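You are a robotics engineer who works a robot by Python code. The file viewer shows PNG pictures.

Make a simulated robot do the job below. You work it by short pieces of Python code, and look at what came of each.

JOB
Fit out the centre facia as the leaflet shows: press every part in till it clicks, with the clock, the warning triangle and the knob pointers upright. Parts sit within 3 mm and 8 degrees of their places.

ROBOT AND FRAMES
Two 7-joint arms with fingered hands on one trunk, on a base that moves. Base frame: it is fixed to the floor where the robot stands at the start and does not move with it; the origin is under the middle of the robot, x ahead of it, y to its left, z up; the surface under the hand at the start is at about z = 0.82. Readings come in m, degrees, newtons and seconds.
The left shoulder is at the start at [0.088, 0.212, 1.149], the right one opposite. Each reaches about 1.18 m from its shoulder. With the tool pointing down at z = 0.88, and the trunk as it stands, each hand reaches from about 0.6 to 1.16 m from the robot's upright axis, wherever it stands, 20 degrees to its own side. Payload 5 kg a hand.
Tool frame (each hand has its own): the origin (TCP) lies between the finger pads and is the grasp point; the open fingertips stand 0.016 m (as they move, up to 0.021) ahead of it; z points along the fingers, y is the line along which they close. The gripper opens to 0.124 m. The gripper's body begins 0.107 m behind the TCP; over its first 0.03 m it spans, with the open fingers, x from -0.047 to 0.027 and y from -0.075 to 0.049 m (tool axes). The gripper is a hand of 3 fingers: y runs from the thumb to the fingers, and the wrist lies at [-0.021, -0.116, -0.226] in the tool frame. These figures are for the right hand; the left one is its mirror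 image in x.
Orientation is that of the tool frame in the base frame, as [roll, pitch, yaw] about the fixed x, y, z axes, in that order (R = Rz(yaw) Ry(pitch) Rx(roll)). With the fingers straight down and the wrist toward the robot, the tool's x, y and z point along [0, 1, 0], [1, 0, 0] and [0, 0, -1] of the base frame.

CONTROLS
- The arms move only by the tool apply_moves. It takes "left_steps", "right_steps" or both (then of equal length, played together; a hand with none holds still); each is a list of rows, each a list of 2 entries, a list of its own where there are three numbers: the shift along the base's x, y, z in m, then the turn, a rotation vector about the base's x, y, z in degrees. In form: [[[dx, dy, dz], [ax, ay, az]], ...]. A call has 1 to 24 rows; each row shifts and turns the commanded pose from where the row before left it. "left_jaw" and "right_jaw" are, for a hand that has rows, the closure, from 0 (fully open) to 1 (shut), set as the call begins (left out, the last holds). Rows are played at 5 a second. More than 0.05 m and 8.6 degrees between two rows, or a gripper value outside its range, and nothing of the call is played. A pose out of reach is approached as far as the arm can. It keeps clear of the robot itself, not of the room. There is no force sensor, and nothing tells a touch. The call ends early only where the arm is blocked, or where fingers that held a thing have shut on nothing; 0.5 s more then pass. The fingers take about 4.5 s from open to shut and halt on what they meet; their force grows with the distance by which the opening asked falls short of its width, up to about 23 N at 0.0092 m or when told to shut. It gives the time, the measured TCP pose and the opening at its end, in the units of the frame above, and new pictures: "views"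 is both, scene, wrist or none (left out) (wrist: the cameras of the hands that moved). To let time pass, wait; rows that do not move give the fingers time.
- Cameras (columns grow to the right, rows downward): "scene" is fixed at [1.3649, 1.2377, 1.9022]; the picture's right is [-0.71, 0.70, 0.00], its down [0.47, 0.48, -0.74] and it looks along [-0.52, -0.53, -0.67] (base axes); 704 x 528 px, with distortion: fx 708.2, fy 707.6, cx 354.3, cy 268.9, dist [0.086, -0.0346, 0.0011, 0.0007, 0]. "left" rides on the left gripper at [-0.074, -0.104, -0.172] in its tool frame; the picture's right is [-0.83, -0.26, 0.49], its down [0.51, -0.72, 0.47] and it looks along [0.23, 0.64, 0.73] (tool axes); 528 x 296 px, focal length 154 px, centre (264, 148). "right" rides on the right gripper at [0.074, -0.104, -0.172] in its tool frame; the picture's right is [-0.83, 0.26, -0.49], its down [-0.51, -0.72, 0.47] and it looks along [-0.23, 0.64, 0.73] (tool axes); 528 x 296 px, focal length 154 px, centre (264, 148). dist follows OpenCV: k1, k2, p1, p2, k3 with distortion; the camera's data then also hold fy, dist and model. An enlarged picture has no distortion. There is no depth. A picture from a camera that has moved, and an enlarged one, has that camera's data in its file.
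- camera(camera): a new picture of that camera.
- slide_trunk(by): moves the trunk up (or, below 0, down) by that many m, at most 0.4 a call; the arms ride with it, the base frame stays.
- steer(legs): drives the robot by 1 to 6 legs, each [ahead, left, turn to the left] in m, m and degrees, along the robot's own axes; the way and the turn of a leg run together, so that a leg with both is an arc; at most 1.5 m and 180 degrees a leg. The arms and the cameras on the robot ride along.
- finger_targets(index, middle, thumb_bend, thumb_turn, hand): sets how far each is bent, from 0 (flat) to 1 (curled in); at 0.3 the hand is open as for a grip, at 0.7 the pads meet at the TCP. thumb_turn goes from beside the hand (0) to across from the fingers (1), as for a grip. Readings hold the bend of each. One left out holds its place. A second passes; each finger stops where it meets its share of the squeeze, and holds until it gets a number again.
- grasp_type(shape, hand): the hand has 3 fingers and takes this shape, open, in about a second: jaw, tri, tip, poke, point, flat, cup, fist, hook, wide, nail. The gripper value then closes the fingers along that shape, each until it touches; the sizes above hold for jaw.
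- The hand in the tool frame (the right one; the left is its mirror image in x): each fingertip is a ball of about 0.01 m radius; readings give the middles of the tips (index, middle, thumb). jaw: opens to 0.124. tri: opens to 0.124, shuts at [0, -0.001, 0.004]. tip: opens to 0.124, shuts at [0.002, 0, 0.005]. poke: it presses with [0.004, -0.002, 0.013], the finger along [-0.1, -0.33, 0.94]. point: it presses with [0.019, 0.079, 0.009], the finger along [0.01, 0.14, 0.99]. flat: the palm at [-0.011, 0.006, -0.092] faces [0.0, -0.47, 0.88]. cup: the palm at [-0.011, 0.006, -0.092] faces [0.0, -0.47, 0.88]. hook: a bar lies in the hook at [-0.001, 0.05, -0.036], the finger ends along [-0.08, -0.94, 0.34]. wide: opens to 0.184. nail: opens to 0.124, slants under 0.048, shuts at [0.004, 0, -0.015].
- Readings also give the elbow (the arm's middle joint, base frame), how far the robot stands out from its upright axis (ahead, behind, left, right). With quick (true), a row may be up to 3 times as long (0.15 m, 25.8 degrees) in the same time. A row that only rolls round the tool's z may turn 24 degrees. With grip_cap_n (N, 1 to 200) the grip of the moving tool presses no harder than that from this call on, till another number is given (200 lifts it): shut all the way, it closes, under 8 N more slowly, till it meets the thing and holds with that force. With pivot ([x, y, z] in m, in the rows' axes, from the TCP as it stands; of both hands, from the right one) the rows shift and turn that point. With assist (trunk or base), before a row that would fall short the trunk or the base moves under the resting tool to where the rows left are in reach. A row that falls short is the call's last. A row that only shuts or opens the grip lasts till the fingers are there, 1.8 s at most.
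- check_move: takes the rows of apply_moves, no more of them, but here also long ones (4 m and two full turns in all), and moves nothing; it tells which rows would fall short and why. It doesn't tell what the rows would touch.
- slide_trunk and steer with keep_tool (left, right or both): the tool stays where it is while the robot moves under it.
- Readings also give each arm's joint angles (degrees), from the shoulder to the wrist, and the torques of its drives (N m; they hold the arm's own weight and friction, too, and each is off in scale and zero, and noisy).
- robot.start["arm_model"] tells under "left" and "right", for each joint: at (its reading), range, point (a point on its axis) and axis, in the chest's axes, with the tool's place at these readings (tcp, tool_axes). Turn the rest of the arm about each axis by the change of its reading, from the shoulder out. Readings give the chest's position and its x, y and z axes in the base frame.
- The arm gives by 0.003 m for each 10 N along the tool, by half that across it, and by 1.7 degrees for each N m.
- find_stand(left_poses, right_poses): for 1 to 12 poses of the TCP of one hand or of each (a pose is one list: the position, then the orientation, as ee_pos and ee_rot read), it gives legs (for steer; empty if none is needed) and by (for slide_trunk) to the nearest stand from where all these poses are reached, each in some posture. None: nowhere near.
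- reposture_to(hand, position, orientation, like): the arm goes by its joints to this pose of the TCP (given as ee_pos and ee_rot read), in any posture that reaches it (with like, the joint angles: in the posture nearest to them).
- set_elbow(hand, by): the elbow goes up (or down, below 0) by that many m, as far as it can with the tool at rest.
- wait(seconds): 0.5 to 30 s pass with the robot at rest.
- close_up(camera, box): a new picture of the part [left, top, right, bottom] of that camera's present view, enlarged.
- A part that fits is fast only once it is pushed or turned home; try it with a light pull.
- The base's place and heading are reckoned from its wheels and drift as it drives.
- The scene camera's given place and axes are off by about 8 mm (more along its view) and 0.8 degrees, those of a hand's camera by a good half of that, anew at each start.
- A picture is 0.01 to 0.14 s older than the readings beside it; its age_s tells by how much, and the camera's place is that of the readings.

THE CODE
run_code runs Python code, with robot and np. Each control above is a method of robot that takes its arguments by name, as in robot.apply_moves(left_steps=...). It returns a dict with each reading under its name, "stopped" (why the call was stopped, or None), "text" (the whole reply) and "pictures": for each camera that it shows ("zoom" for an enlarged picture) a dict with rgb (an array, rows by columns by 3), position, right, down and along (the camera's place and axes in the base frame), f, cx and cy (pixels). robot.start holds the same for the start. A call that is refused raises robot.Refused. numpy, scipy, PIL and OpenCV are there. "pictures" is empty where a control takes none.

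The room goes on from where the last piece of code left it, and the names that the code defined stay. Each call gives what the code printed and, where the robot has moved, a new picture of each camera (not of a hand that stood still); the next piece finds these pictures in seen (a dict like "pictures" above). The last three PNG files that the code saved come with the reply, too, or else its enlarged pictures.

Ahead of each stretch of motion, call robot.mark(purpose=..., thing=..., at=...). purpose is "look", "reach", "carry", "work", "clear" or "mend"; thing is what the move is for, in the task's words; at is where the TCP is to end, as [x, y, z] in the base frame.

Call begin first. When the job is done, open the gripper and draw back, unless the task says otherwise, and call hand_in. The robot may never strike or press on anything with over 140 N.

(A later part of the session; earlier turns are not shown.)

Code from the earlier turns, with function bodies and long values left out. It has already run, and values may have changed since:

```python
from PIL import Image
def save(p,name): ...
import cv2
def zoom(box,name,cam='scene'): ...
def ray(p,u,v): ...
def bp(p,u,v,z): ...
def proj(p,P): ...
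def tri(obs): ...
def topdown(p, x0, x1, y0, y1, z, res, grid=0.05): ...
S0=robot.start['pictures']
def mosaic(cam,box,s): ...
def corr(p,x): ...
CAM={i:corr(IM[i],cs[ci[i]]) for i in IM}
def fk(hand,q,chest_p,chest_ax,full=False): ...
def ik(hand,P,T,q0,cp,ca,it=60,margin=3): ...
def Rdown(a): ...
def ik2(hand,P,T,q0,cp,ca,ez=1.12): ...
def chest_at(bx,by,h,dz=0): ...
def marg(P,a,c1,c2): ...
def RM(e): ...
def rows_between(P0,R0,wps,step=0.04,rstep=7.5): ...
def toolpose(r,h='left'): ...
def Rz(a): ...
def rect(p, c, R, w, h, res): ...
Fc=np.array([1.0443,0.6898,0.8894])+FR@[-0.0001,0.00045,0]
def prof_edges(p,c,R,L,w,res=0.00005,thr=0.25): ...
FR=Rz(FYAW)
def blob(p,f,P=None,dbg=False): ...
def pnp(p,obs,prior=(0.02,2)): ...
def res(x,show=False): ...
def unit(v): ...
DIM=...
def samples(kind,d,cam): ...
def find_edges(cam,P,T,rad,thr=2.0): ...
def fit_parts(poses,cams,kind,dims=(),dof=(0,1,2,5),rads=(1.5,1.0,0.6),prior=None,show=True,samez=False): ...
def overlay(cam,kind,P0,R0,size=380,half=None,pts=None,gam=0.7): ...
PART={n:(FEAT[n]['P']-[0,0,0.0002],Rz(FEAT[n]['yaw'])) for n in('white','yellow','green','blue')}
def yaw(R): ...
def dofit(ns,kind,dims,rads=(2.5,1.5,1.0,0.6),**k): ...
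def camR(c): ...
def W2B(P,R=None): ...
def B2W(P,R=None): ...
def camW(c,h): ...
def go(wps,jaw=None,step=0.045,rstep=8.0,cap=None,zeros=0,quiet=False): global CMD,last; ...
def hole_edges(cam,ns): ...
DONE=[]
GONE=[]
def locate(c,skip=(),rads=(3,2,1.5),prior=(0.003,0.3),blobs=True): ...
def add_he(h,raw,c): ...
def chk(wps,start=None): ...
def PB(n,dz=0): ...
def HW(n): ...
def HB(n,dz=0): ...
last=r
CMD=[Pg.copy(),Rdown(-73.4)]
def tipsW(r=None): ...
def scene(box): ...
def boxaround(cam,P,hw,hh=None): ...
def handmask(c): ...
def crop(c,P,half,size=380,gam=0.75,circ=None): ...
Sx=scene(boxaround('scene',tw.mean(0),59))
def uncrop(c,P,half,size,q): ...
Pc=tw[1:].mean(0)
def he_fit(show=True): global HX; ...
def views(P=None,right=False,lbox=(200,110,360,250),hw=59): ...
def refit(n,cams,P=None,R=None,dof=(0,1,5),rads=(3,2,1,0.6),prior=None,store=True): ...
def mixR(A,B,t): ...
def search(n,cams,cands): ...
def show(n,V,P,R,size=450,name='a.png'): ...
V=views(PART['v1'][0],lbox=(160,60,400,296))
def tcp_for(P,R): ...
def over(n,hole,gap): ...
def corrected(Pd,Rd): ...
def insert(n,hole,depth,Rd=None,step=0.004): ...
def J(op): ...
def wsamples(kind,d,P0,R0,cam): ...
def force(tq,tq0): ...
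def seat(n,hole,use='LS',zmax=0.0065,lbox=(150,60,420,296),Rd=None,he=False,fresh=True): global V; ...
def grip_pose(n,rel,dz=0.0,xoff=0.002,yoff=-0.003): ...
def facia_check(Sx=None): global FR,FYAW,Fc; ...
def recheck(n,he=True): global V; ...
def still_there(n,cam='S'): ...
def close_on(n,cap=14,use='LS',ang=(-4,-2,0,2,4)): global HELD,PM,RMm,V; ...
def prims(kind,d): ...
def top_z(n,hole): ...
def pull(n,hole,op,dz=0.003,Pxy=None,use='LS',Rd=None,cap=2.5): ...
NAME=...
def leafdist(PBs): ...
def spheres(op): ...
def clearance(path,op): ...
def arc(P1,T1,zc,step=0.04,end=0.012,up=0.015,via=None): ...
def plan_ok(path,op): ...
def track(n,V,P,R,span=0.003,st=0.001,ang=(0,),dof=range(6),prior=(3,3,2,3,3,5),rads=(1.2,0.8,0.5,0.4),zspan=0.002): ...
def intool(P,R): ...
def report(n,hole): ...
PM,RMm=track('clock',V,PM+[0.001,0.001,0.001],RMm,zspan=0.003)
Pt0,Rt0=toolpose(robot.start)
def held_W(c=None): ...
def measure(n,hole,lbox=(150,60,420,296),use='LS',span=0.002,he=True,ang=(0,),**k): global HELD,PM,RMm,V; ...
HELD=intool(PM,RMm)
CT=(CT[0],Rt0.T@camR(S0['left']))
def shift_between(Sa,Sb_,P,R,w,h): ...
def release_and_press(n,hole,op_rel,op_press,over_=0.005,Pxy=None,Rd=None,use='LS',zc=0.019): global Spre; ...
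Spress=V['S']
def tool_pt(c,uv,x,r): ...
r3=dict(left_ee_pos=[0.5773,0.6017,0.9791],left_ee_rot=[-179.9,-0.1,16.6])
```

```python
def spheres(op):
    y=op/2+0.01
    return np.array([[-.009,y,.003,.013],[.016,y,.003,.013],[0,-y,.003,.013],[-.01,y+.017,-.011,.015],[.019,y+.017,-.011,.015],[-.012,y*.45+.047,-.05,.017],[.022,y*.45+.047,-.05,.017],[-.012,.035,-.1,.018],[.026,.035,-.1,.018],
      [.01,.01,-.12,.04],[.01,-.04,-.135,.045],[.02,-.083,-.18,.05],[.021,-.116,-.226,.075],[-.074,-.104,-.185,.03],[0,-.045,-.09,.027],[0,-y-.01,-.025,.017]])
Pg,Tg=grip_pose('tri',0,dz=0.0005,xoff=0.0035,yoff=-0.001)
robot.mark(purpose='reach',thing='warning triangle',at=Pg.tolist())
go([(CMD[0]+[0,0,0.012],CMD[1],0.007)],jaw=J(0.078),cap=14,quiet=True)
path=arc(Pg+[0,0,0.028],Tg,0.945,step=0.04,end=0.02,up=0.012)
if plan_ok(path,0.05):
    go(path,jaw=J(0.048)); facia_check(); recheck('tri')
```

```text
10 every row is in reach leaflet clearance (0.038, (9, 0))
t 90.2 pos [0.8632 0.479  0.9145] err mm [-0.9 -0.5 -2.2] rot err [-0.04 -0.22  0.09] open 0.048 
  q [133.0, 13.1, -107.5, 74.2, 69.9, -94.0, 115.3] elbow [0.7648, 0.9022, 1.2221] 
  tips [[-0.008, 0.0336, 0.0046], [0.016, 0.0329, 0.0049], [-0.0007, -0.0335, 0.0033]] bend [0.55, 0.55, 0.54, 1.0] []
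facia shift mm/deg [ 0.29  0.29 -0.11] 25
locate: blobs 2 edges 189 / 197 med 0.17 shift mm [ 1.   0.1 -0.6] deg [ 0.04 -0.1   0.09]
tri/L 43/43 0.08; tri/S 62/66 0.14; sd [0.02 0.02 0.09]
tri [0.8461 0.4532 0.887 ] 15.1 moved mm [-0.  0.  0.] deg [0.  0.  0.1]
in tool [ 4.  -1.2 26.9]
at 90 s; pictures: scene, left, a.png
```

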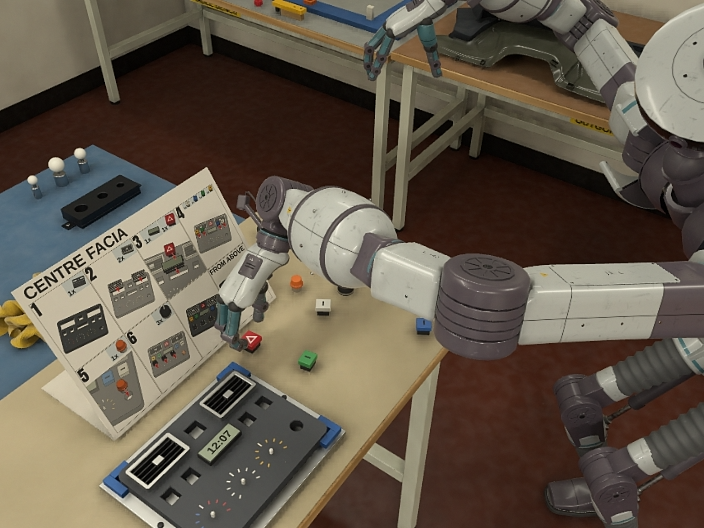

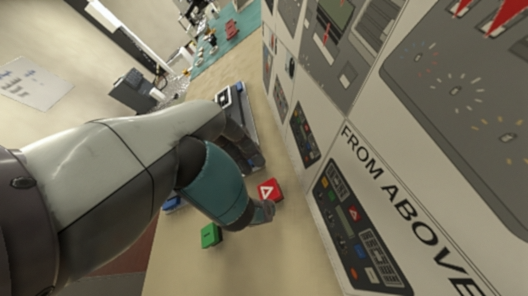

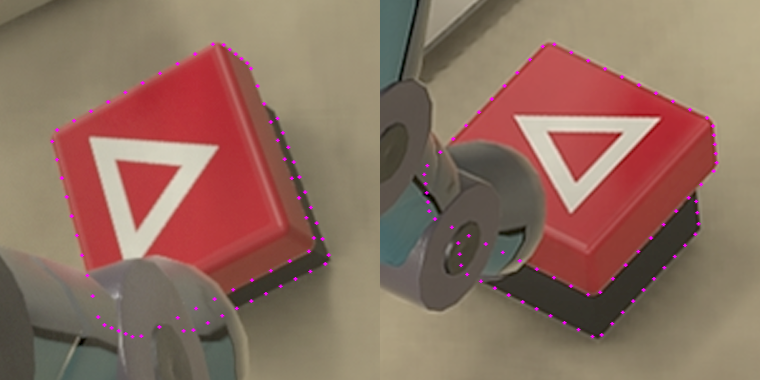

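```python
_samples=samples
def samples(kind,d,cam):
    P,T,Vv,ID=_samples(kind,d,cam)
    if kind=='tri':
        for b,w,a in((d['b1'],d['w1'],d['a1']),(d['b2'],d['w2'],d['a2'])):
            vs=np.array([[-w,b,0.2],[w,b,0.2],[0,-a,0.2]])
            for i in range(3):
                A,B=vs[i],vs[(i+1)%3]; t=np.linspace(0.2,0.8,5)[:,None]
                P=np.vstack([P,A+(B-A)*t]);T=np.vstack([T,np.tile(unit(B-A),(5,1))]);Vv=np.r_[Vv,[True]*5];ID=np.r_[ID,[2]*5]
    return P,T,Vv,ID
DIM['tri'].update(b1=8.3,w1=11.4,a1=11,b2=5.2,w2=5.6,a2=4.3)
ps,d,_=fit_parts({'tri':PART['tri']},{'SA':CAM['SA'],'L':V['L']},'tri',dims=('b1','w1','a1','b2','w2','a2'),dof=(0,1,5),rads=(1.5,1,0.6)); DIM['tri']=d; print({k:round(v,2) for k,v in d.items()})
def close_on(n,cap=14,use='LS',ang=(-6,-4,-2,0,2,4,6)):
    global HELD,V,PM,RMm
    go([],jaw=1.0,cap=cap,zeros=1)
    if n not in GONE: GONE.append(n)
    V=views(PART[n][0],lbox=(150,60,420,296)); V['L']=locate(V['L'],skip=(n,),rads=(5,3,2,1.5))
    PM,RMm=track(n,{k:V[k] for k in use},*PART[n],span=0.005,zspan=0.001,ang=ang); show(n,V,PM,RMm,size=380); HELD=intool(PM,RMm)
Pg,Tg=grip_pose('tri',0,dz=0.001,xoff=0.0035,yoff=-0.001)
go([(Pg,Tg,0.010)])
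if still_there('tri'): close_on('tri',cap=10)
```

```text
tri/SA 106/106 0.15; tri/L 62/62 0.14; sd [0.01 0.01 0.08]
{'w': 31.94, 'h': 32.04, 't': 11.36, 'pw': 26.06, 'ph': 25.93, 'H': 24.65, 'r': 1.3, 'b1': 9.02, 'w1': 11.52, 'a1': 10.4, 'b2': 6.01, 'w2': 6.09, 'a2': 3.9}
t 91.1 pos [0.8634 0.4797 0.8877] err mm [-0.6  0.4 -1.5] rot err [-0.07 -0.12  0.1 ] open 0.048 
  q [130.8, 13.0, -107.7, 74.0, 68.2, -92.9, 116.2] elbow [0.7638, 0.8991, 1.2037] 
  tips [[-0.008, 0.0336, 0.0046], [0.016, 0.0329, 0.0049], [-0.0007, -0.0335, 0.0033]] bend [0.55, 0.55, 0.54, 1.0] []
still there? 95 0.05
t 92.8 pos [0.8634 0.4798 0.8881] err mm [-0.6  0.5 -1.1] rot err [-0.04 -0.22  0.1 ] open 0.0297 
  q [130.9, 13.0, -107.7, 74.0, 68.2, -92.9, 116.2] elbow [0.7638, 0.8991, 1.2037] 
  tips [[-0.0089, 0.0216, 0.0044], [0.0157, 0.021, 0.005], [-0.0012, -0.0262, 0.0029]] bend [0.62, 0.63, 0.59, 1.0] []
locate: blobs 1 edges 167 / 178 med 0.2 shift mm [-0.6 -0.7 -0. ] deg [ 0.03 -0.06  0.13]
tri/L 31/31 0.30; tri/S 76/80 0.23; sd [0.03 0.03 0.04 0.13 0.2  0.11]
tri at [0.8455 0.4528 0.8872] yaw 17.8 tilt(u,v) [ 0.6 -0.4] vs guess mm [-0.6 -0.4  0.3] in tool [ 4.1 -1.6 -1.3]
at 93 s; pictures: scene, left, a.png
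```

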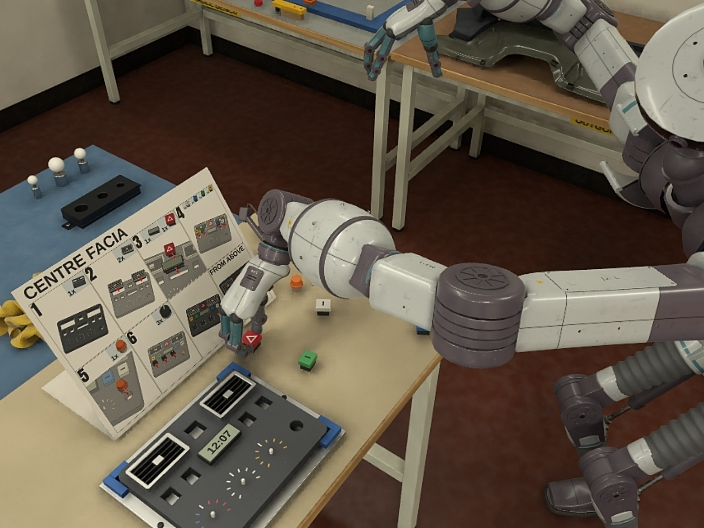

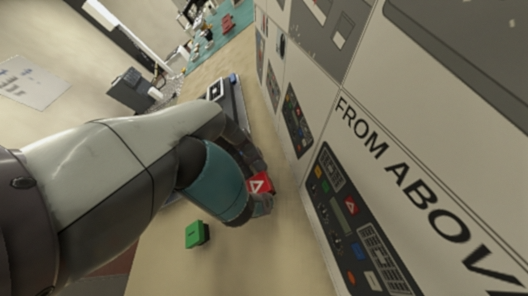

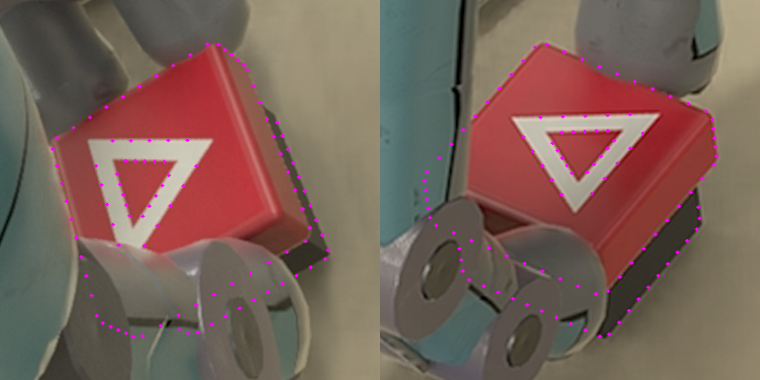

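```python
P1,T1=tcp_for(over('tri','tri',0.006),FR); path=arc(P1,T1,0.95,step=0.04,via=[0.93,0.57])
if plan_ok(path,0.032):
    robot.mark(purpose='carry',thing='warning triangle',at=(P1-[0,0,0.012]).tolist())
    go(path); measure('tri','tri')
    Image.fromarray(np.hstack([crop(V[k],PM,0.05,600,gam=0.6) for k in 'LS'])).save('b.png')
```

```text
11 every row is in reach leaflet clearance (0.032, (0, 0))
t 95.5 pos [1.0551 0.5823 0.9179] err mm [ 0.   1.2 -1.5] rot err [-0.01  0.01  0.04] open 0.0284 
  q [132.6, 26.7, -109.1, 68.5, 65.3, -79.1, 93.8] elbow [0.8114, 1.0073, 1.2099] 
  tips [[-0.0089, 0.0216, 0.0044], [0.0157, 0.021, 0.005], [0.0006, -0.0256, 0.003]] bend [0.63, 0.62, 0.59, 1.0] []
locate: blobs 13 edges 111 / 121 med 0.19 shift mm [-0.4 -0.3 -0.8] deg [-0.11 -0.06  0.01]
tri/L 29/29 0.18; tri/S 75/78 0.23; sd [0.02 0.02 0.03 0.11 0.17 0.09]
tri at [1.0405 0.5545 0.9178] yaw 9.9 tilt(u,v) [-0.1  1.3] vs guess mm [-0.1  0.1 -0.3] in tool [ 4.2 -1.7 -1. ]
plug end vs hole (u,v,z) mm [-0.18 -0.05  3.76] yaw err -0.49
at 95 s; pictures: scene, left, a.png, b.png
```

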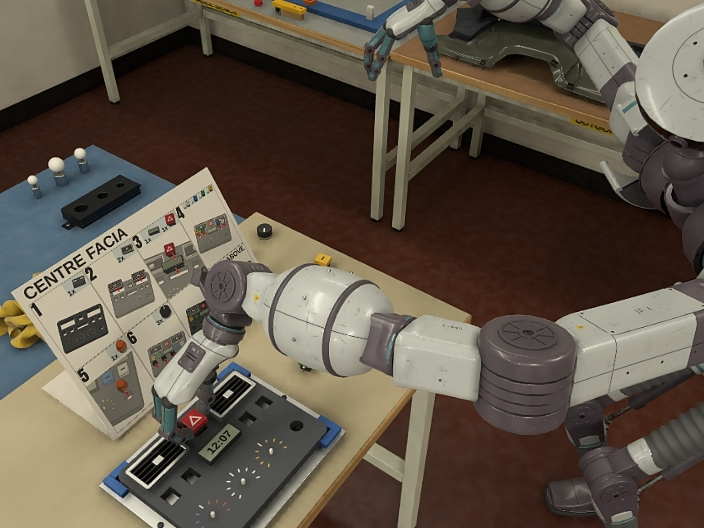

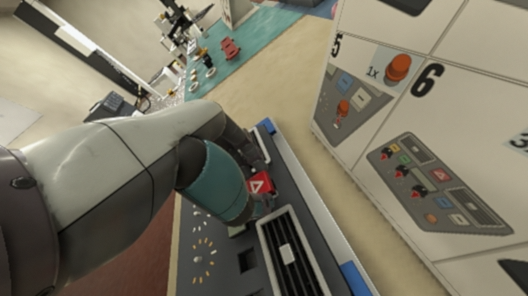

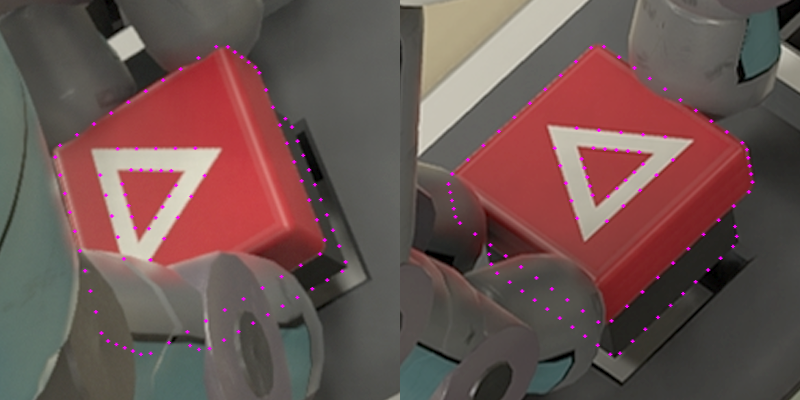

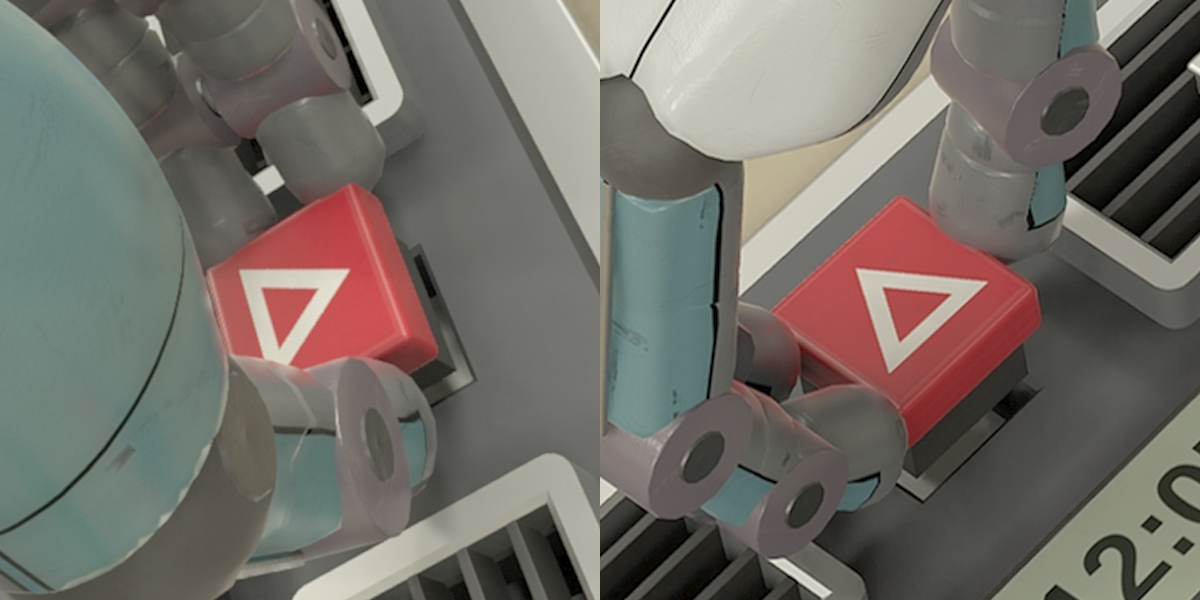

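```python
for nm,q,x in(('DIP',(205,498),0.028),('PIP',(103,458),0.033),('teal end',(280,485),0.025),('thumbIP',(465,110),0.013),('thumb teal end',(432,228),0.010),('thumb teal back',(465,205),0.009)): print(nm,tool_pt(V['S'],uncrop(V['S'],PM,0.05,600,q),x,last))
for nm,q,x in(('index DIP',(327,38),-0.021),('thumbIP',(375,445),-0.013)): print(nm,tool_pt(V['L'],uncrop(V['L'],PM,0.05,600,q),x,last))
```

```text
DIP [ 28.   38.6 -12.1]
PIP [ 33.   57.8 -48.8]
teal end [25.  22.6  4.9]
thumbIP [ 13.  -34.  -27.7]
thumb teal end [ 10.  -25.8  -1.4]
thumb teal back [  9.  -33.8   1.3]
index DIP [-21.   31.2 -15.7]
thumbIP [-13.  -40.7 -26.1]
at 95 s; pictures: none, as the robot has not moved
```

```python
insert('tri','tri',0.0055,step=0.003)
measure('tri','tri')
```

```text
t 96.6 pos [1.0559 0.581  0.9102] err mm [0.5 0.3 0.2] rot err [-0.19  0.08 -0.35] open 0.0284 
  q [131.9, 26.0, -109.1, 67.3, 65.4, -79.5, 93.0] elbow [0.81, 1.0029, 1.2049] 
  tips [[-0.0089, 0.0216, 0.0044], [0.0157, 0.021, 0.005], [0.0006, -0.0256, 0.003]] bend [0.63, 0.62, 0.59, 1.0] []
locate: blobs 14 edges 109 / 119 med 0.24 shift mm [-1.5  0.2  1.3] deg [-0.   -0.07 -0.05]
tri/L 20/20 0.04; tri/S 61/61 0.15; sd [0.02 0.02 0.03 0.16 0.2  0.1 ]
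tri at [1.0407 0.5538 0.9099] yaw 10.0 tilt(u,v) [-0.   0.2] vs guess mm [-0.2  0.1  0.2] in tool [ 4.4 -1.9 -1.2]
plug end vs hole (u,v,z) mm [-0.14 -0.31 -4.17] yaw err -0.45
at 97 s; pictures: scene, left, a.png
```

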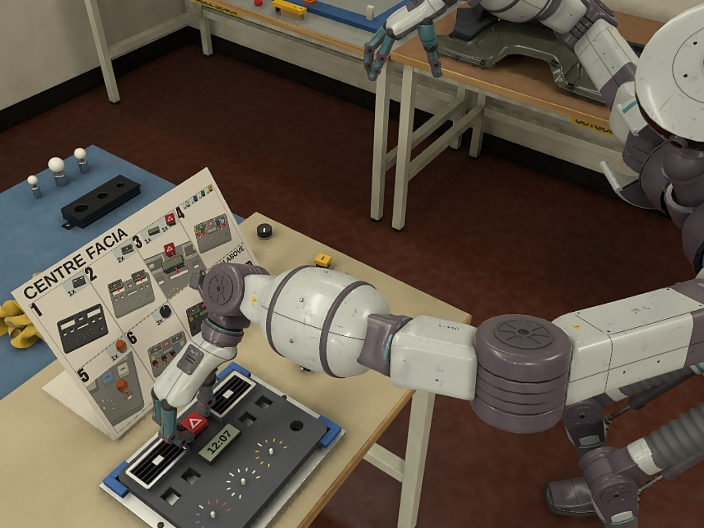

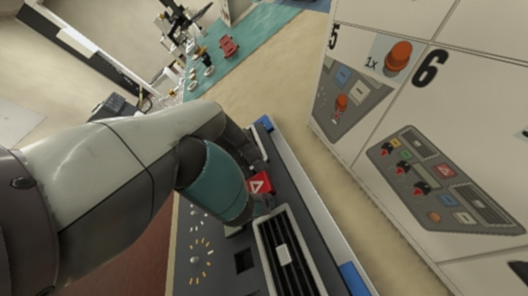

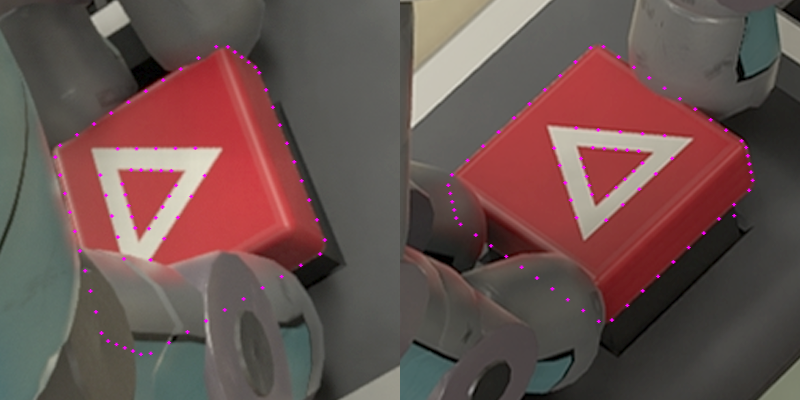

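```python
go([(CMD[0]-[0,0,0.002],CMD[1])],quiet=True)
Pq=HB('tri')-CMD[1]@[0.004,-0.0005,0]
ok=release_and_press('tri','tri',0.037,0.001,Pxy=Pq,zc=0.018)
shift_between(Spre,V['S'],HW('tri')+FR@[0,0.012,0.0114],FR,0.007,0.006)
```

```text
locate: blobs 12 edges 108 / 119 med 0.2 shift mm [-0.5  0.1  1.5] deg [-0.11 -0.05 -0.02]
tri/L 43/46 0.21; tri/S 70/73 0.18; sd [0.02 0.02 0.03 0.15 0.17 0.09]
tri seat (u,v,z) mm [-0.22  0.15  1.01] yaw err -0.4 tilt [-0.6  0.6]
t 102.4 pos [1.0528 0.5805 0.9156] err mm [-1.2 -0.7  5.6] rot err [-0.39  0.05 -0.35] open 0.0 
  q [131.9, 26.3, -108.4, 67.9, 65.0, -80.0, 93.1] elbow [0.8121, 1.0055, 1.2085] 
  tips [[-0.0092, 0.0071, 0.0053], [0.0141, 0.004, 0.0036], [0.0006, -0.0061, 0.0026]] bend [0.71, 0.71, 0.7, 1.0] []
locate: blobs 14 edges 128 / 135 med 0.21 shift mm [-1.   0.7  1. ] deg [-0.1  -0.01  0.06]
tri/L 12/12 0.09; tri/S 27/32 0.21; sd [0.04 0.04 0.05 0.51 0.35 0.17]
tri seat (u,v,z) mm [-0.26  0.25 -0.2 ] yaw err -0.5 tilt [0.1 0.7]
patch moved: dz 0.67 mm, across 4.59, match 0.50
at 102 s; pictures: scene, left, a.png
```

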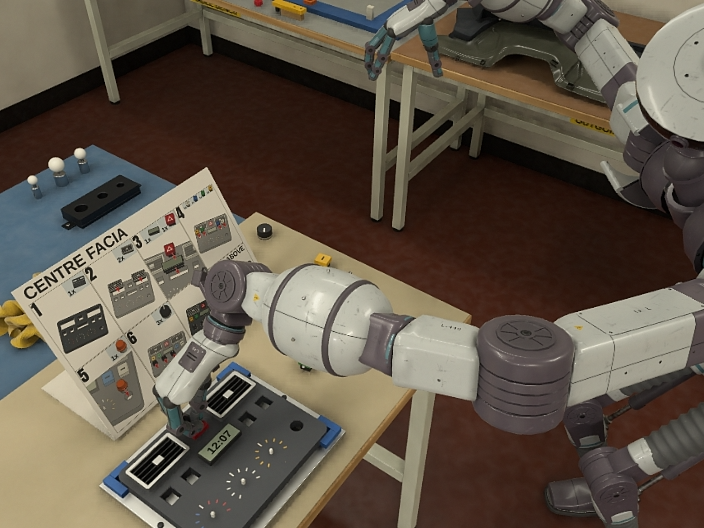

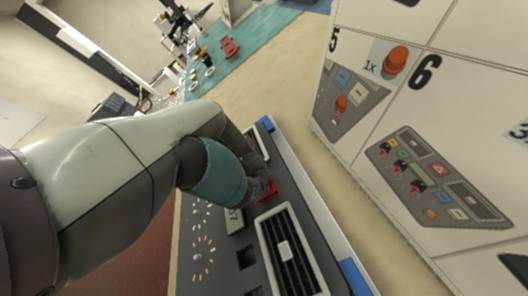

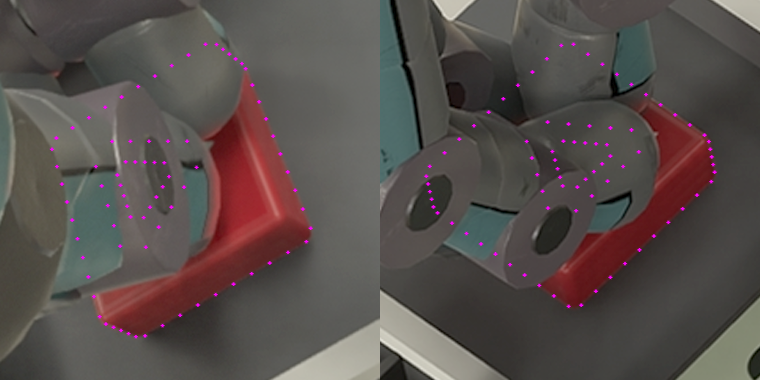

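```python
DONE.append('tri')
def seq(n,rel):
    Pg,Tg=grip_pose(n,rel); return [(Pg+[0,0,.05],Tg),(Pg,Tg),(HB(n,.06),Rdown(11.4+rel)),(HB(n,.015),Rdown(11.4+rel))]
print('y0',chk(seq('yellow',0))); print('y-90',chk(seq('yellow',-90)))
print('g',chk(seq('yellow',0)+seq('green',-90))); print('w,b',chk(seq('white',-90)+seq('blue',-90))); print('w0',chk(seq('white',0)))
```

```text
y0 (5, 'every row is in reach')
y-90 (6, 'every row is in reach')
g (11, 'every row is in reach')
w,b (9, 'every row is in reach')
w0 (4, 'every row is in reach')
at 102 s; pictures: scene
```

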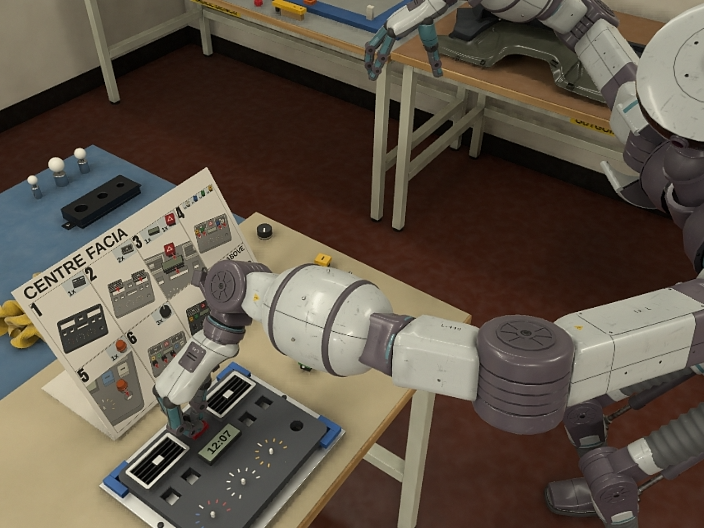

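```python
Pg,Tg=grip_pose('yellow',0,dz=0.001,xoff=0.0035,yoff=-0.0015)
robot.mark(purpose='reach',thing='yellow switch',at=Pg.tolist())
go([(CMD[0]+[0,0,0.012],CMD[1],0.012)],quiet=True)
path=arc(Pg+[0,0,0.028],Tg,0.95,step=0.044,end=0.02,up=0.015,via=[0.66,0.58])
if plan_ok(path,0.045):
    go(path,jaw=J(0.043),cap=10); facia_check(); seat('tri','tri',use='S'); shift_between(Spre,V['S'],HW('tri')+FR@[0,0,0.0114],FR,0.008,0.010); recheck('yellow')
```

```text
15 every row is in reach leaflet clearance (0.075, (14, 5))
t 106.7 pos [0.609  0.3994 0.918 ] err mm [-1.3 -0.9  0.4] rot err [ 0.09  0.04 -0.14] open 0.0386 
  q [130.2, -5.7, -100.0, 74.5, 75.9, -110.2, 138.1] elbow [0.6666, 0.7785, 1.2008] 
  tips [[-0.009, 0.0308, 0.0047], [0.015, 0.0307, 0.0051], [0.0001, -0.0317, 0.004]] bend [0.56, 0.57, 0.58, 1.0] []
facia shift mm/deg [ 0.28  0.27 -0.12] 25
tri/S 80/80 0.15; sd [0.16 0.33 0.49 0.17 0.23 0.12]
tri seat (u,v,z) mm [0.02 0.52 0.08] yaw err -0.3 tilt [-0.1  0.5]
patch moved: dz -1.44 mm, across 0.03, match 0.99
locate: blobs 13 edges 470 / 519 med 0.34 shift mm [ 0.6 -1.5  0. ] deg [0.17 0.08 0.08]
yellow/L 48/48 0.17; yellow/S 68/74 0.37; sd [0.02 0.02 0.13]
yellow [0.5871 0.3768 0.887 ] 22.3 moved mm [0. 0. 0.] deg [0.  0.  0.1]
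in tool [ 3.3 -1.1 28.5]
at 107 s; pictures: scene, left, a.png
```

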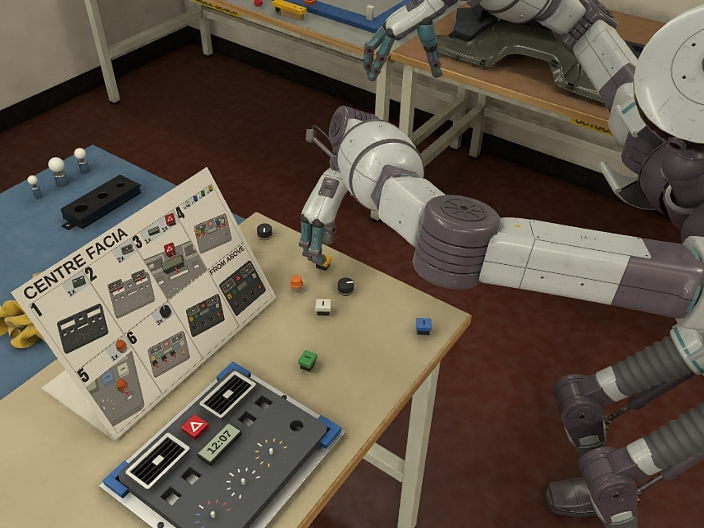

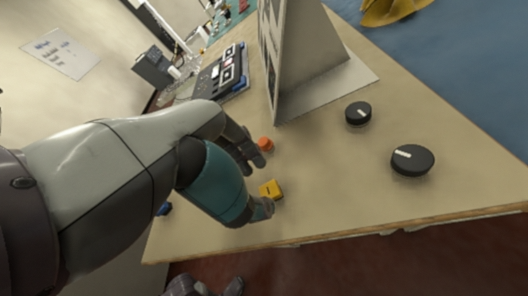

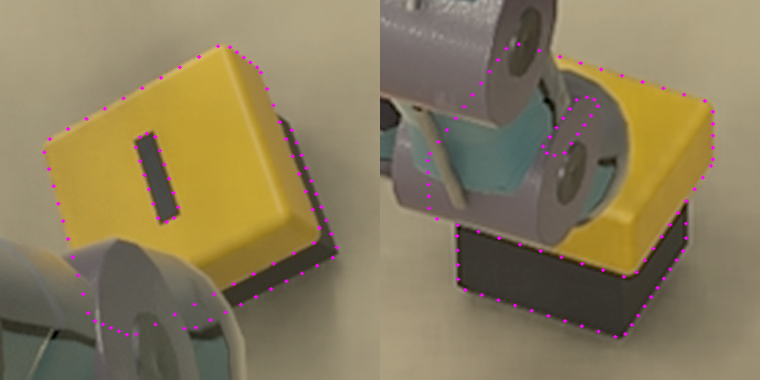

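```python
Pg,Tg=grip_pose('yellow',0,dz=0.0005,xoff=0.0035,yoff=-0.0015)
go([(Pg,Tg,0.010)])
if still_there('yellow','L'): close_on('yellow',cap=10)
```

```text
t 107.6 pos [0.6084 0.4015 0.889 ] err mm [-1.6  0.9 -0.1] rot err [-0.04  0.09 -0.09] open 0.0386 
  q [128.1, -5.7, -100.9, 74.6, 74.2, -109.0, 138.9] elbow [0.6666, 0.7804, 1.1859] 
  tips [[-0.009, 0.0308, 0.0047], [0.015, 0.0307, 0.0051], [0.0001, -0.0317, 0.004]] bend [0.56, 0.57, 0.58, 1.0] []
locate: blobs 10 edges 293 / 332 med 0.4 shift mm [-0.7  0.2  1.6] deg [0.02 0.08 0.02]
still there? 61 0.13
t 109.0 pos [0.6083 0.4018 0.8892] err mm [-1.7  1.2  0.1] rot err [-0.04  0.09 -0.09] open 0.0197 
  q [128.1, -5.7, -100.9, 74.6, 74.3, -109.0, 138.9] elbow [0.6666, 0.7804, 1.1859] 
  tips [[-0.0077, 0.0185, 0.0054], [0.0161, 0.0212, 0.0051], [-0.0006, -0.0221, 0.0043]] bend [0.63, 0.63, 0.63, 1.0] []
locate: blobs 9 edges 299 / 336 med 0.4 shift mm [-0.6  0.3  0.9] deg [0.01 0.08 0.02]
yellow/L 30/30 0.06; yellow/S 40/51 0.35; sd [0.05 0.03 0.04 0.13 0.22 0.14]
yellow at [0.5883 0.3778 0.8874] yaw 19.4 tilt(u,v) [ 0.5 -0.1] vs guess mm [1.2 1.1 0.4] in tool [ 2.7 -0.7 -0.8]
at 109 s; pictures: scene, left, a.png
```

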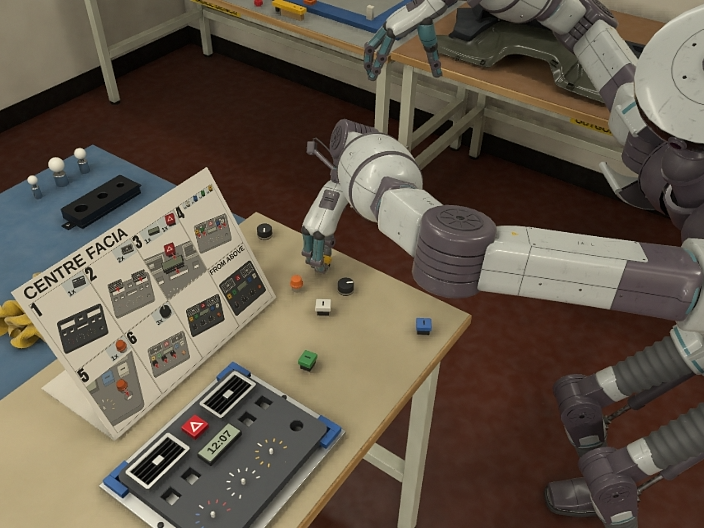

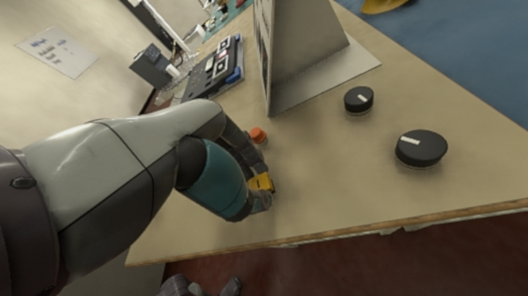

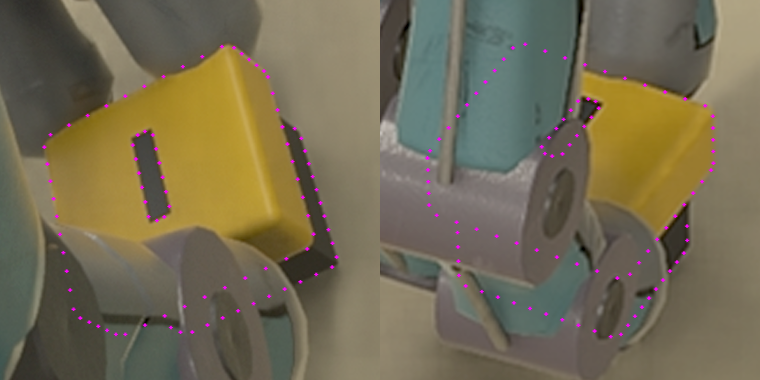

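```python
def carry(n,hole,zc=0.955,via=None,Rd=None,op=0.03,gap=0.006,**k):
    P1,T1=tcp_for(over(n,hole,gap),FR if Rd is None else Rd); path=arc(P1,T1,zc,step=0.044,via=via)
    if plan_ok(path,op):
        robot.mark(purpose='carry',thing=NAME[n],at=(P1-[0,0,0.013]).tolist())
        go(path); measure(n,hole,**k)
carry('yellow','yellow',via=[0.70,0.62])
```

```text
20 every row is in reach leaflet clearance (0.074, (0, 5))
t 113.5 pos [1.1499 0.658  0.9188] err mm [ 1.1 -0.5 -0.9] rot err [-0.09 -0.1   0.12] open 0.0198 
  q [134.1, 29.9, -114.8, 60.3, 70.0, -74.0, 88.6] elbow [0.8174, 1.0374, 1.2214] 
  tips [[-0.0077, 0.0185, 0.0054], [0.0161, 0.0212, 0.0051], [-0.0006, -0.0221, 0.0043]] bend [0.63, 0.63, 0.63, 1.0] []
locate: blobs 9 edges 160 / 185 med 0.38 shift mm [ 0.6  0.7 -0.6] deg [-0.27  0.16  0.02]
yellow/L 16/18 0.29; yellow/S 61/64 0.24; sd [0.03 0.03 0.04 0.15 0.17 0.13]
yellow at [1.137  0.6301 0.9175] yaw 10.9 tilt(u,v) [ 1.5 -0.3] vs guess mm [ 0.3  0.1 -0.1] in tool [ 2.8 -0.4 -0.6]
plug end vs hole (u,v,z) mm [-1.33  0.91  3.35] yaw err 0.44
at 113 s; pictures: scene, left, a.png
```

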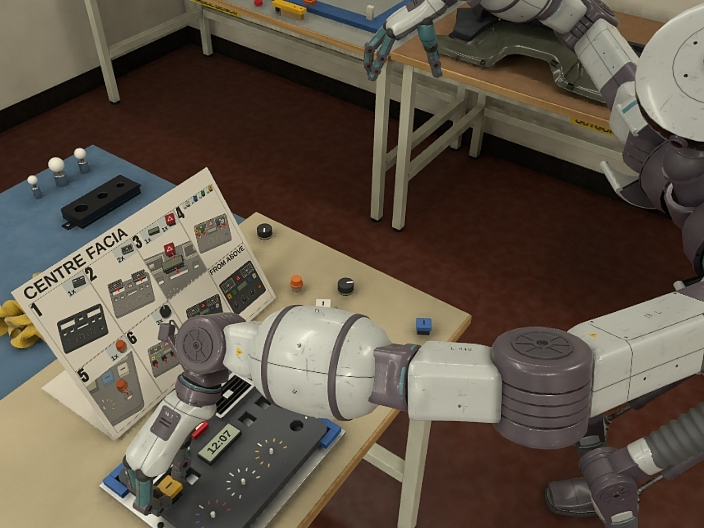

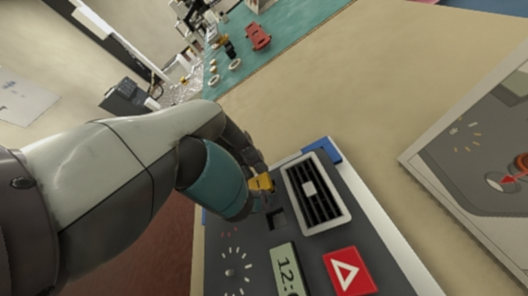

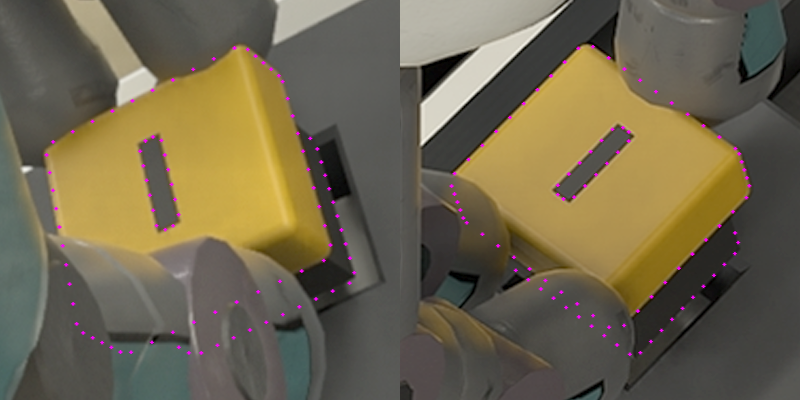

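```python
PART['tri']=(HW('tri')+FR@[-0.0002,0.0002,0.01136-0.0003],FR@Rz(-0.35))
measure('yellow','yellow',he=False)
insert('yellow','yellow',0.009,step=0.003)
measure('yellow','yellow')
```

```text
locate: blobs 9 edges 171 / 197 med 0.33 shift mm [ 0.8  0.2 -0.6] deg [-0.19  0.2   0.09]
yellow/L 16/18 0.26; yellow/S 61/64 0.23; sd [0.03 0.03 0.04 0.14 0.18 0.13]
yellow at [1.137  0.6301 0.9174] yaw 10.9 tilt(u,v) [ 1.5 -0.4] vs guess mm [-0. -0.  0.] in tool [ 2.8 -0.4 -0.6]
plug end vs hole (u,v,z) mm [-1.34  0.91  3.32] yaw err 0.45
t 114.8 pos [1.1489 0.6582 0.9072] err mm [-0.7  0.3 -0.3] rot err [0.01 0.09 0.07] open 0.0199 
  q [133.4, 30.2, -115.1, 61.4, 67.9, -73.0, 90.2] elbow [0.8197, 1.0374, 1.2143] 
  tips [[-0.0077, 0.0185, 0.0054], [0.0162, 0.0203, 0.0036], [-0.0006, -0.0221, 0.0043]] bend [0.63, 0.63, 0.63, 1.0] []
locate: blobs 9 edges 161 / 188 med 0.31 shift mm [-0.4 -0.7  0.5] deg [-0.18  0.08  0.09]
yellow/L 12/14 0.13; yellow/S 50/50 0.17; sd [0.03 0.02 0.03 0.25 0.26 0.12]
yellow at [1.138  0.6292 0.9063] yaw 10.6 tilt(u,v) [-0.4  0.2] vs guess mm [-0.3  0.1 -0.2] in tool [ 3.  -0.6 -0.4]
plug end vs hole (u,v,z) mm [ 0.29 -0.37 -7.87] yaw err 0.15
at 115 s; pictures: scene, left, a.png
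```

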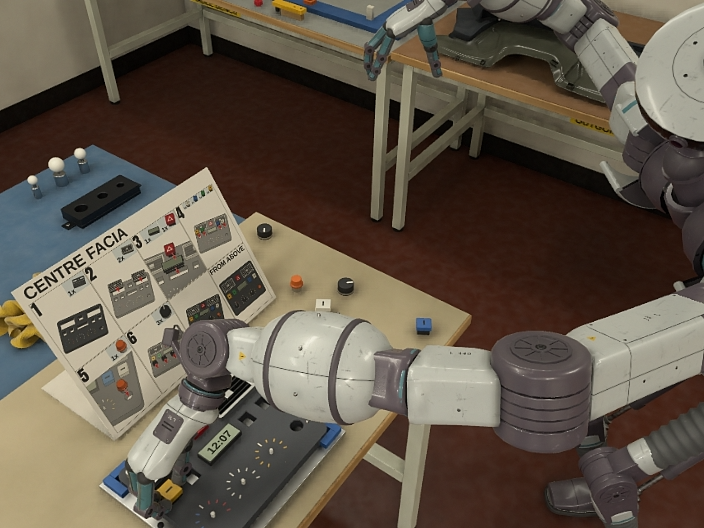

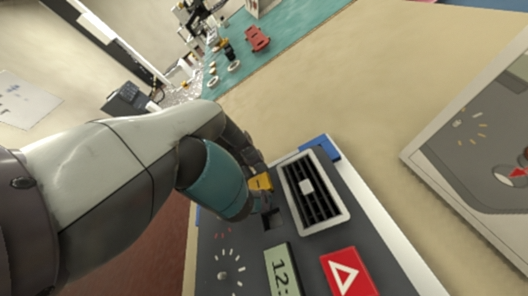

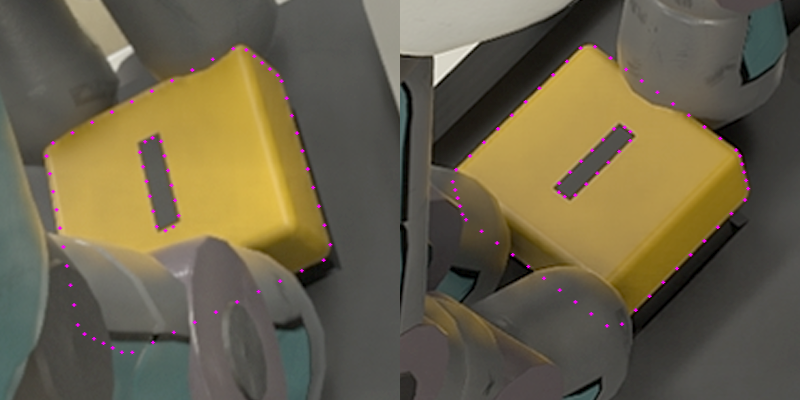

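```python
Pq=HB('yellow')-CMD[1]@[0.003,-0.0005,0]
if release_and_press('yellow','yellow',0.033,0.001,Pxy=Pq,zc=0.018):
    if PART['yellow'][0][2]-Fc[2]-0.0114<0.0005:
        pull('yellow','yellow',0.038,dz=0.0035,Pxy=HB('yellow')-CMD[1]@[0.0035,-0.001,0])
        shift_between(Spre,V['S'],HW('yellow')+FR@[0,0.002,0.0114],FR,0.008,0.006)
```

```text
locate: blobs 9 edges 171 / 193 med 0.3 shift mm [0.1 0.5 1. ] deg [-0.18  0.12  0.19]
yellow/L 35/38 0.20; yellow/S 60/60 0.20; sd [0.03 0.02 0.03 0.22 0.23 0.09]
yellow seat (u,v,z) mm [0.11 0.2  0.95] yaw err -1.0 tilt [-0.2  0.4]
t 120.0 pos [1.146  0.6574 0.9165] err mm [-2.6 -0.8  6.6] rot err [-0.36 -0.1  -0.03] open 0.0 
  q [133.6, 30.4, -114.4, 61.7, 67.7, -73.5, 90.0] elbow [0.8175, 1.0359, 1.2157] 
  tips [[-0.0091, 0.0072, 0.0041], [0.0164, 0.0059, 0.0044], [0.0, -0.0053, 0.003]] bend [0.7, 0.71, 0.7, 1.0] []
locate: blobs 10 edges 172 / 200 med 0.3 shift mm [-0.5 -0.   0.9] deg [-0.16  0.08  0.06]
yellow/L 11/11 0.07; yellow/S 21/26 0.12; sd [0.05 0.04 0.04 0.6  0.37 0.13]
yellow seat (u,v,z) mm [-0.15  0.25 -0.28] yaw err 0.2 tilt [0. 1.]
t 123.1 pos [1.148  0.6576 0.9043] err mm [-1.3 -0.2 -0.6] rot err [-0.04 -0.13 -0.03] open 0.038 
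  q [133.6, 30.1, -115.5, 61.5, 68.1, -72.8, 90.4] elbow [0.8178, 1.035, 1.2135] 
  tips [[-0.0084, 0.0285, 0.0049], [0.016, 0.0284, 0.0054], [0.0, -0.0286, 0.0029]] bend [0.58, 0.58, 0.57, 1.0] []
t 124.6 pos [1.1485 0.6582 0.9048] err mm [-0.8  0.4 -0.1] rot err [-0.07 -0.03  0.07] open 0.0227 
  q [133.7, 30.1, -115.5, 61.4, 68.2, -72.8, 90.3] elbow [0.8173, 1.0342, 1.2105] 
  tips [[-0.0095, 0.0196, 0.0052], [0.0155, 0.0211, 0.0052], [-0.0004, -0.0239, 0.0046]] bend [0.63, 0.62, 0.62, 1.0] []
t 125.5 pos [1.1495 0.6578 0.906 ] err mm [ 0.2  0.  -1.9] rot err [ 0.03 -0.01  0.07] open 0.0233 
  q [133.7, 30.1, -115.4, 61.4, 68.2, -72.9, 90.2] elbow [0.8166, 1.0346, 1.212] 
  tips [[-0.0095, 0.0196, 0.0052], [0.0155, 0.0211, 0.0052], [-0.0001, -0.0232, 0.0038]] bend [0.63, 0.62, 0.62, 1.0] []
locate: blobs 9 edges 158 / 186 med 0.3 shift mm [-0.6 -0.2  0.2] deg [-0.21  0.13  0.08]
yellow/L 17/18 0.07; yellow/S 52/52 0.18; sd [0.03 0.03 0.03 0.26 0.23 0.11]
yellow seat (u,v,z) mm [-0.06  0.22 -0.32] yaw err 0.1 tilt [0.3 0.5]
patch moved: dz -1.18 mm, across 0.10, match 0.99
at 125 s; pictures: scene, left, a.png
```

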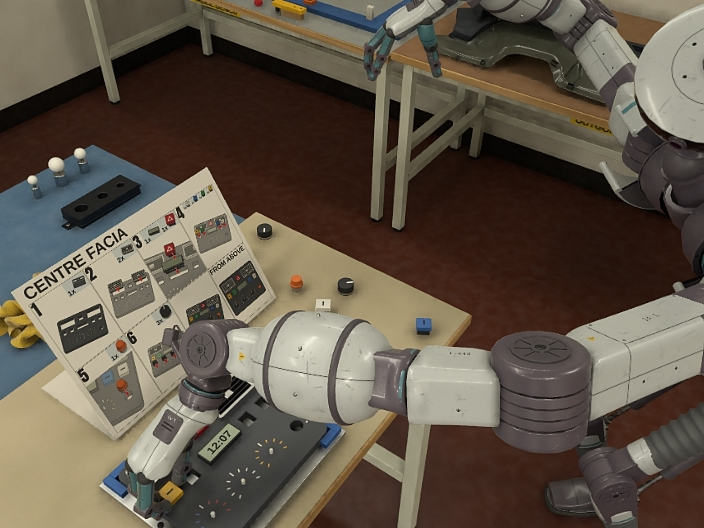

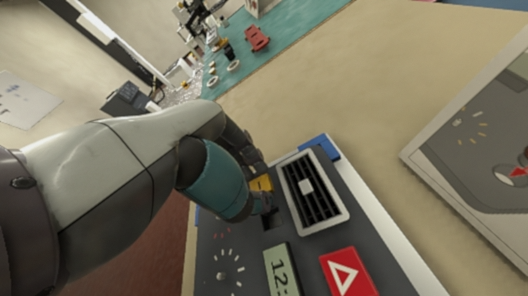

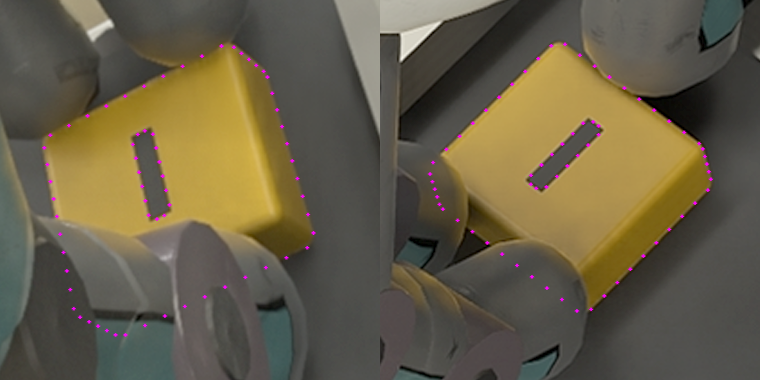

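```python
DONE.append('yellow')
def approach(n,rel,op,via=None,zc=0.948,dz=0.0005,xoff=0.0035,yoff=-0.0015,h=0.028,cap=10):
    global GP
    GP=dict(n=n,rel=rel,dz=dz,xoff=xoff,yoff=yoff); Pg,Tg=grip_pose(**GP)
    path=arc(Pg+[0,0,h],Tg,zc,step=0.044,end=0.02,up=0.008,via=via)
    if plan_ok(path+[(Pg,Tg)],op):
        robot.mark(purpose='reach',thing=NAME[n],at=Pg.tolist())
        go(path,jaw=J(op),cap=cap); facia_check(); recheck(n)
def take(cam='L',cap=10,**k):
    Pg,Tg=grip_pose(**GP); go([(Pg,Tg,0.010)])
    if still_there(GP['n'],cam): close_on(GP['n'],cap=cap,**k)
approach('white',0,0.042,via=[0.85,0.62])
```

```text
17 every row is in reach leaflet clearance (0.077, (16, 13))
t 129.2 pos [0.7004 0.5047 0.9172] err mm [-1.1 -0.   0.3] rot err [ 0.14 -0.14  0.13] open 0.0411 
  q [139.6, 3.7, -113.9, 81.4, 95.4, -104.9, 155.2] elbow [0.7131, 0.8483, 1.2738] 
  tips [[-0.0092, 0.0299, 0.0056], [0.0161, 0.0297, 0.005], [-0.0003, -0.0305, 0.0037]] bend [0.57, 0.57, 0.57, 1.0] []
facia shift mm/deg [ 0.28  0.27 -0.12] 25
locate: blobs 12 edges 396 / 445 med 0.33 shift mm [0.7 0.2 0.1] deg [0.12 0.06 0.  ]
white/L 56/56 0.18; white/S 33/42 0.43; sd [0.02 0.02 0.12]
white [0.6805 0.4796 0.8871] 44.0 moved mm [0. 0. 0.] deg [ 0.   0.  -0.1]
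in tool [ 3.7 -2.4 27.2]
at 129 s; pictures: scene, left, a.png
```

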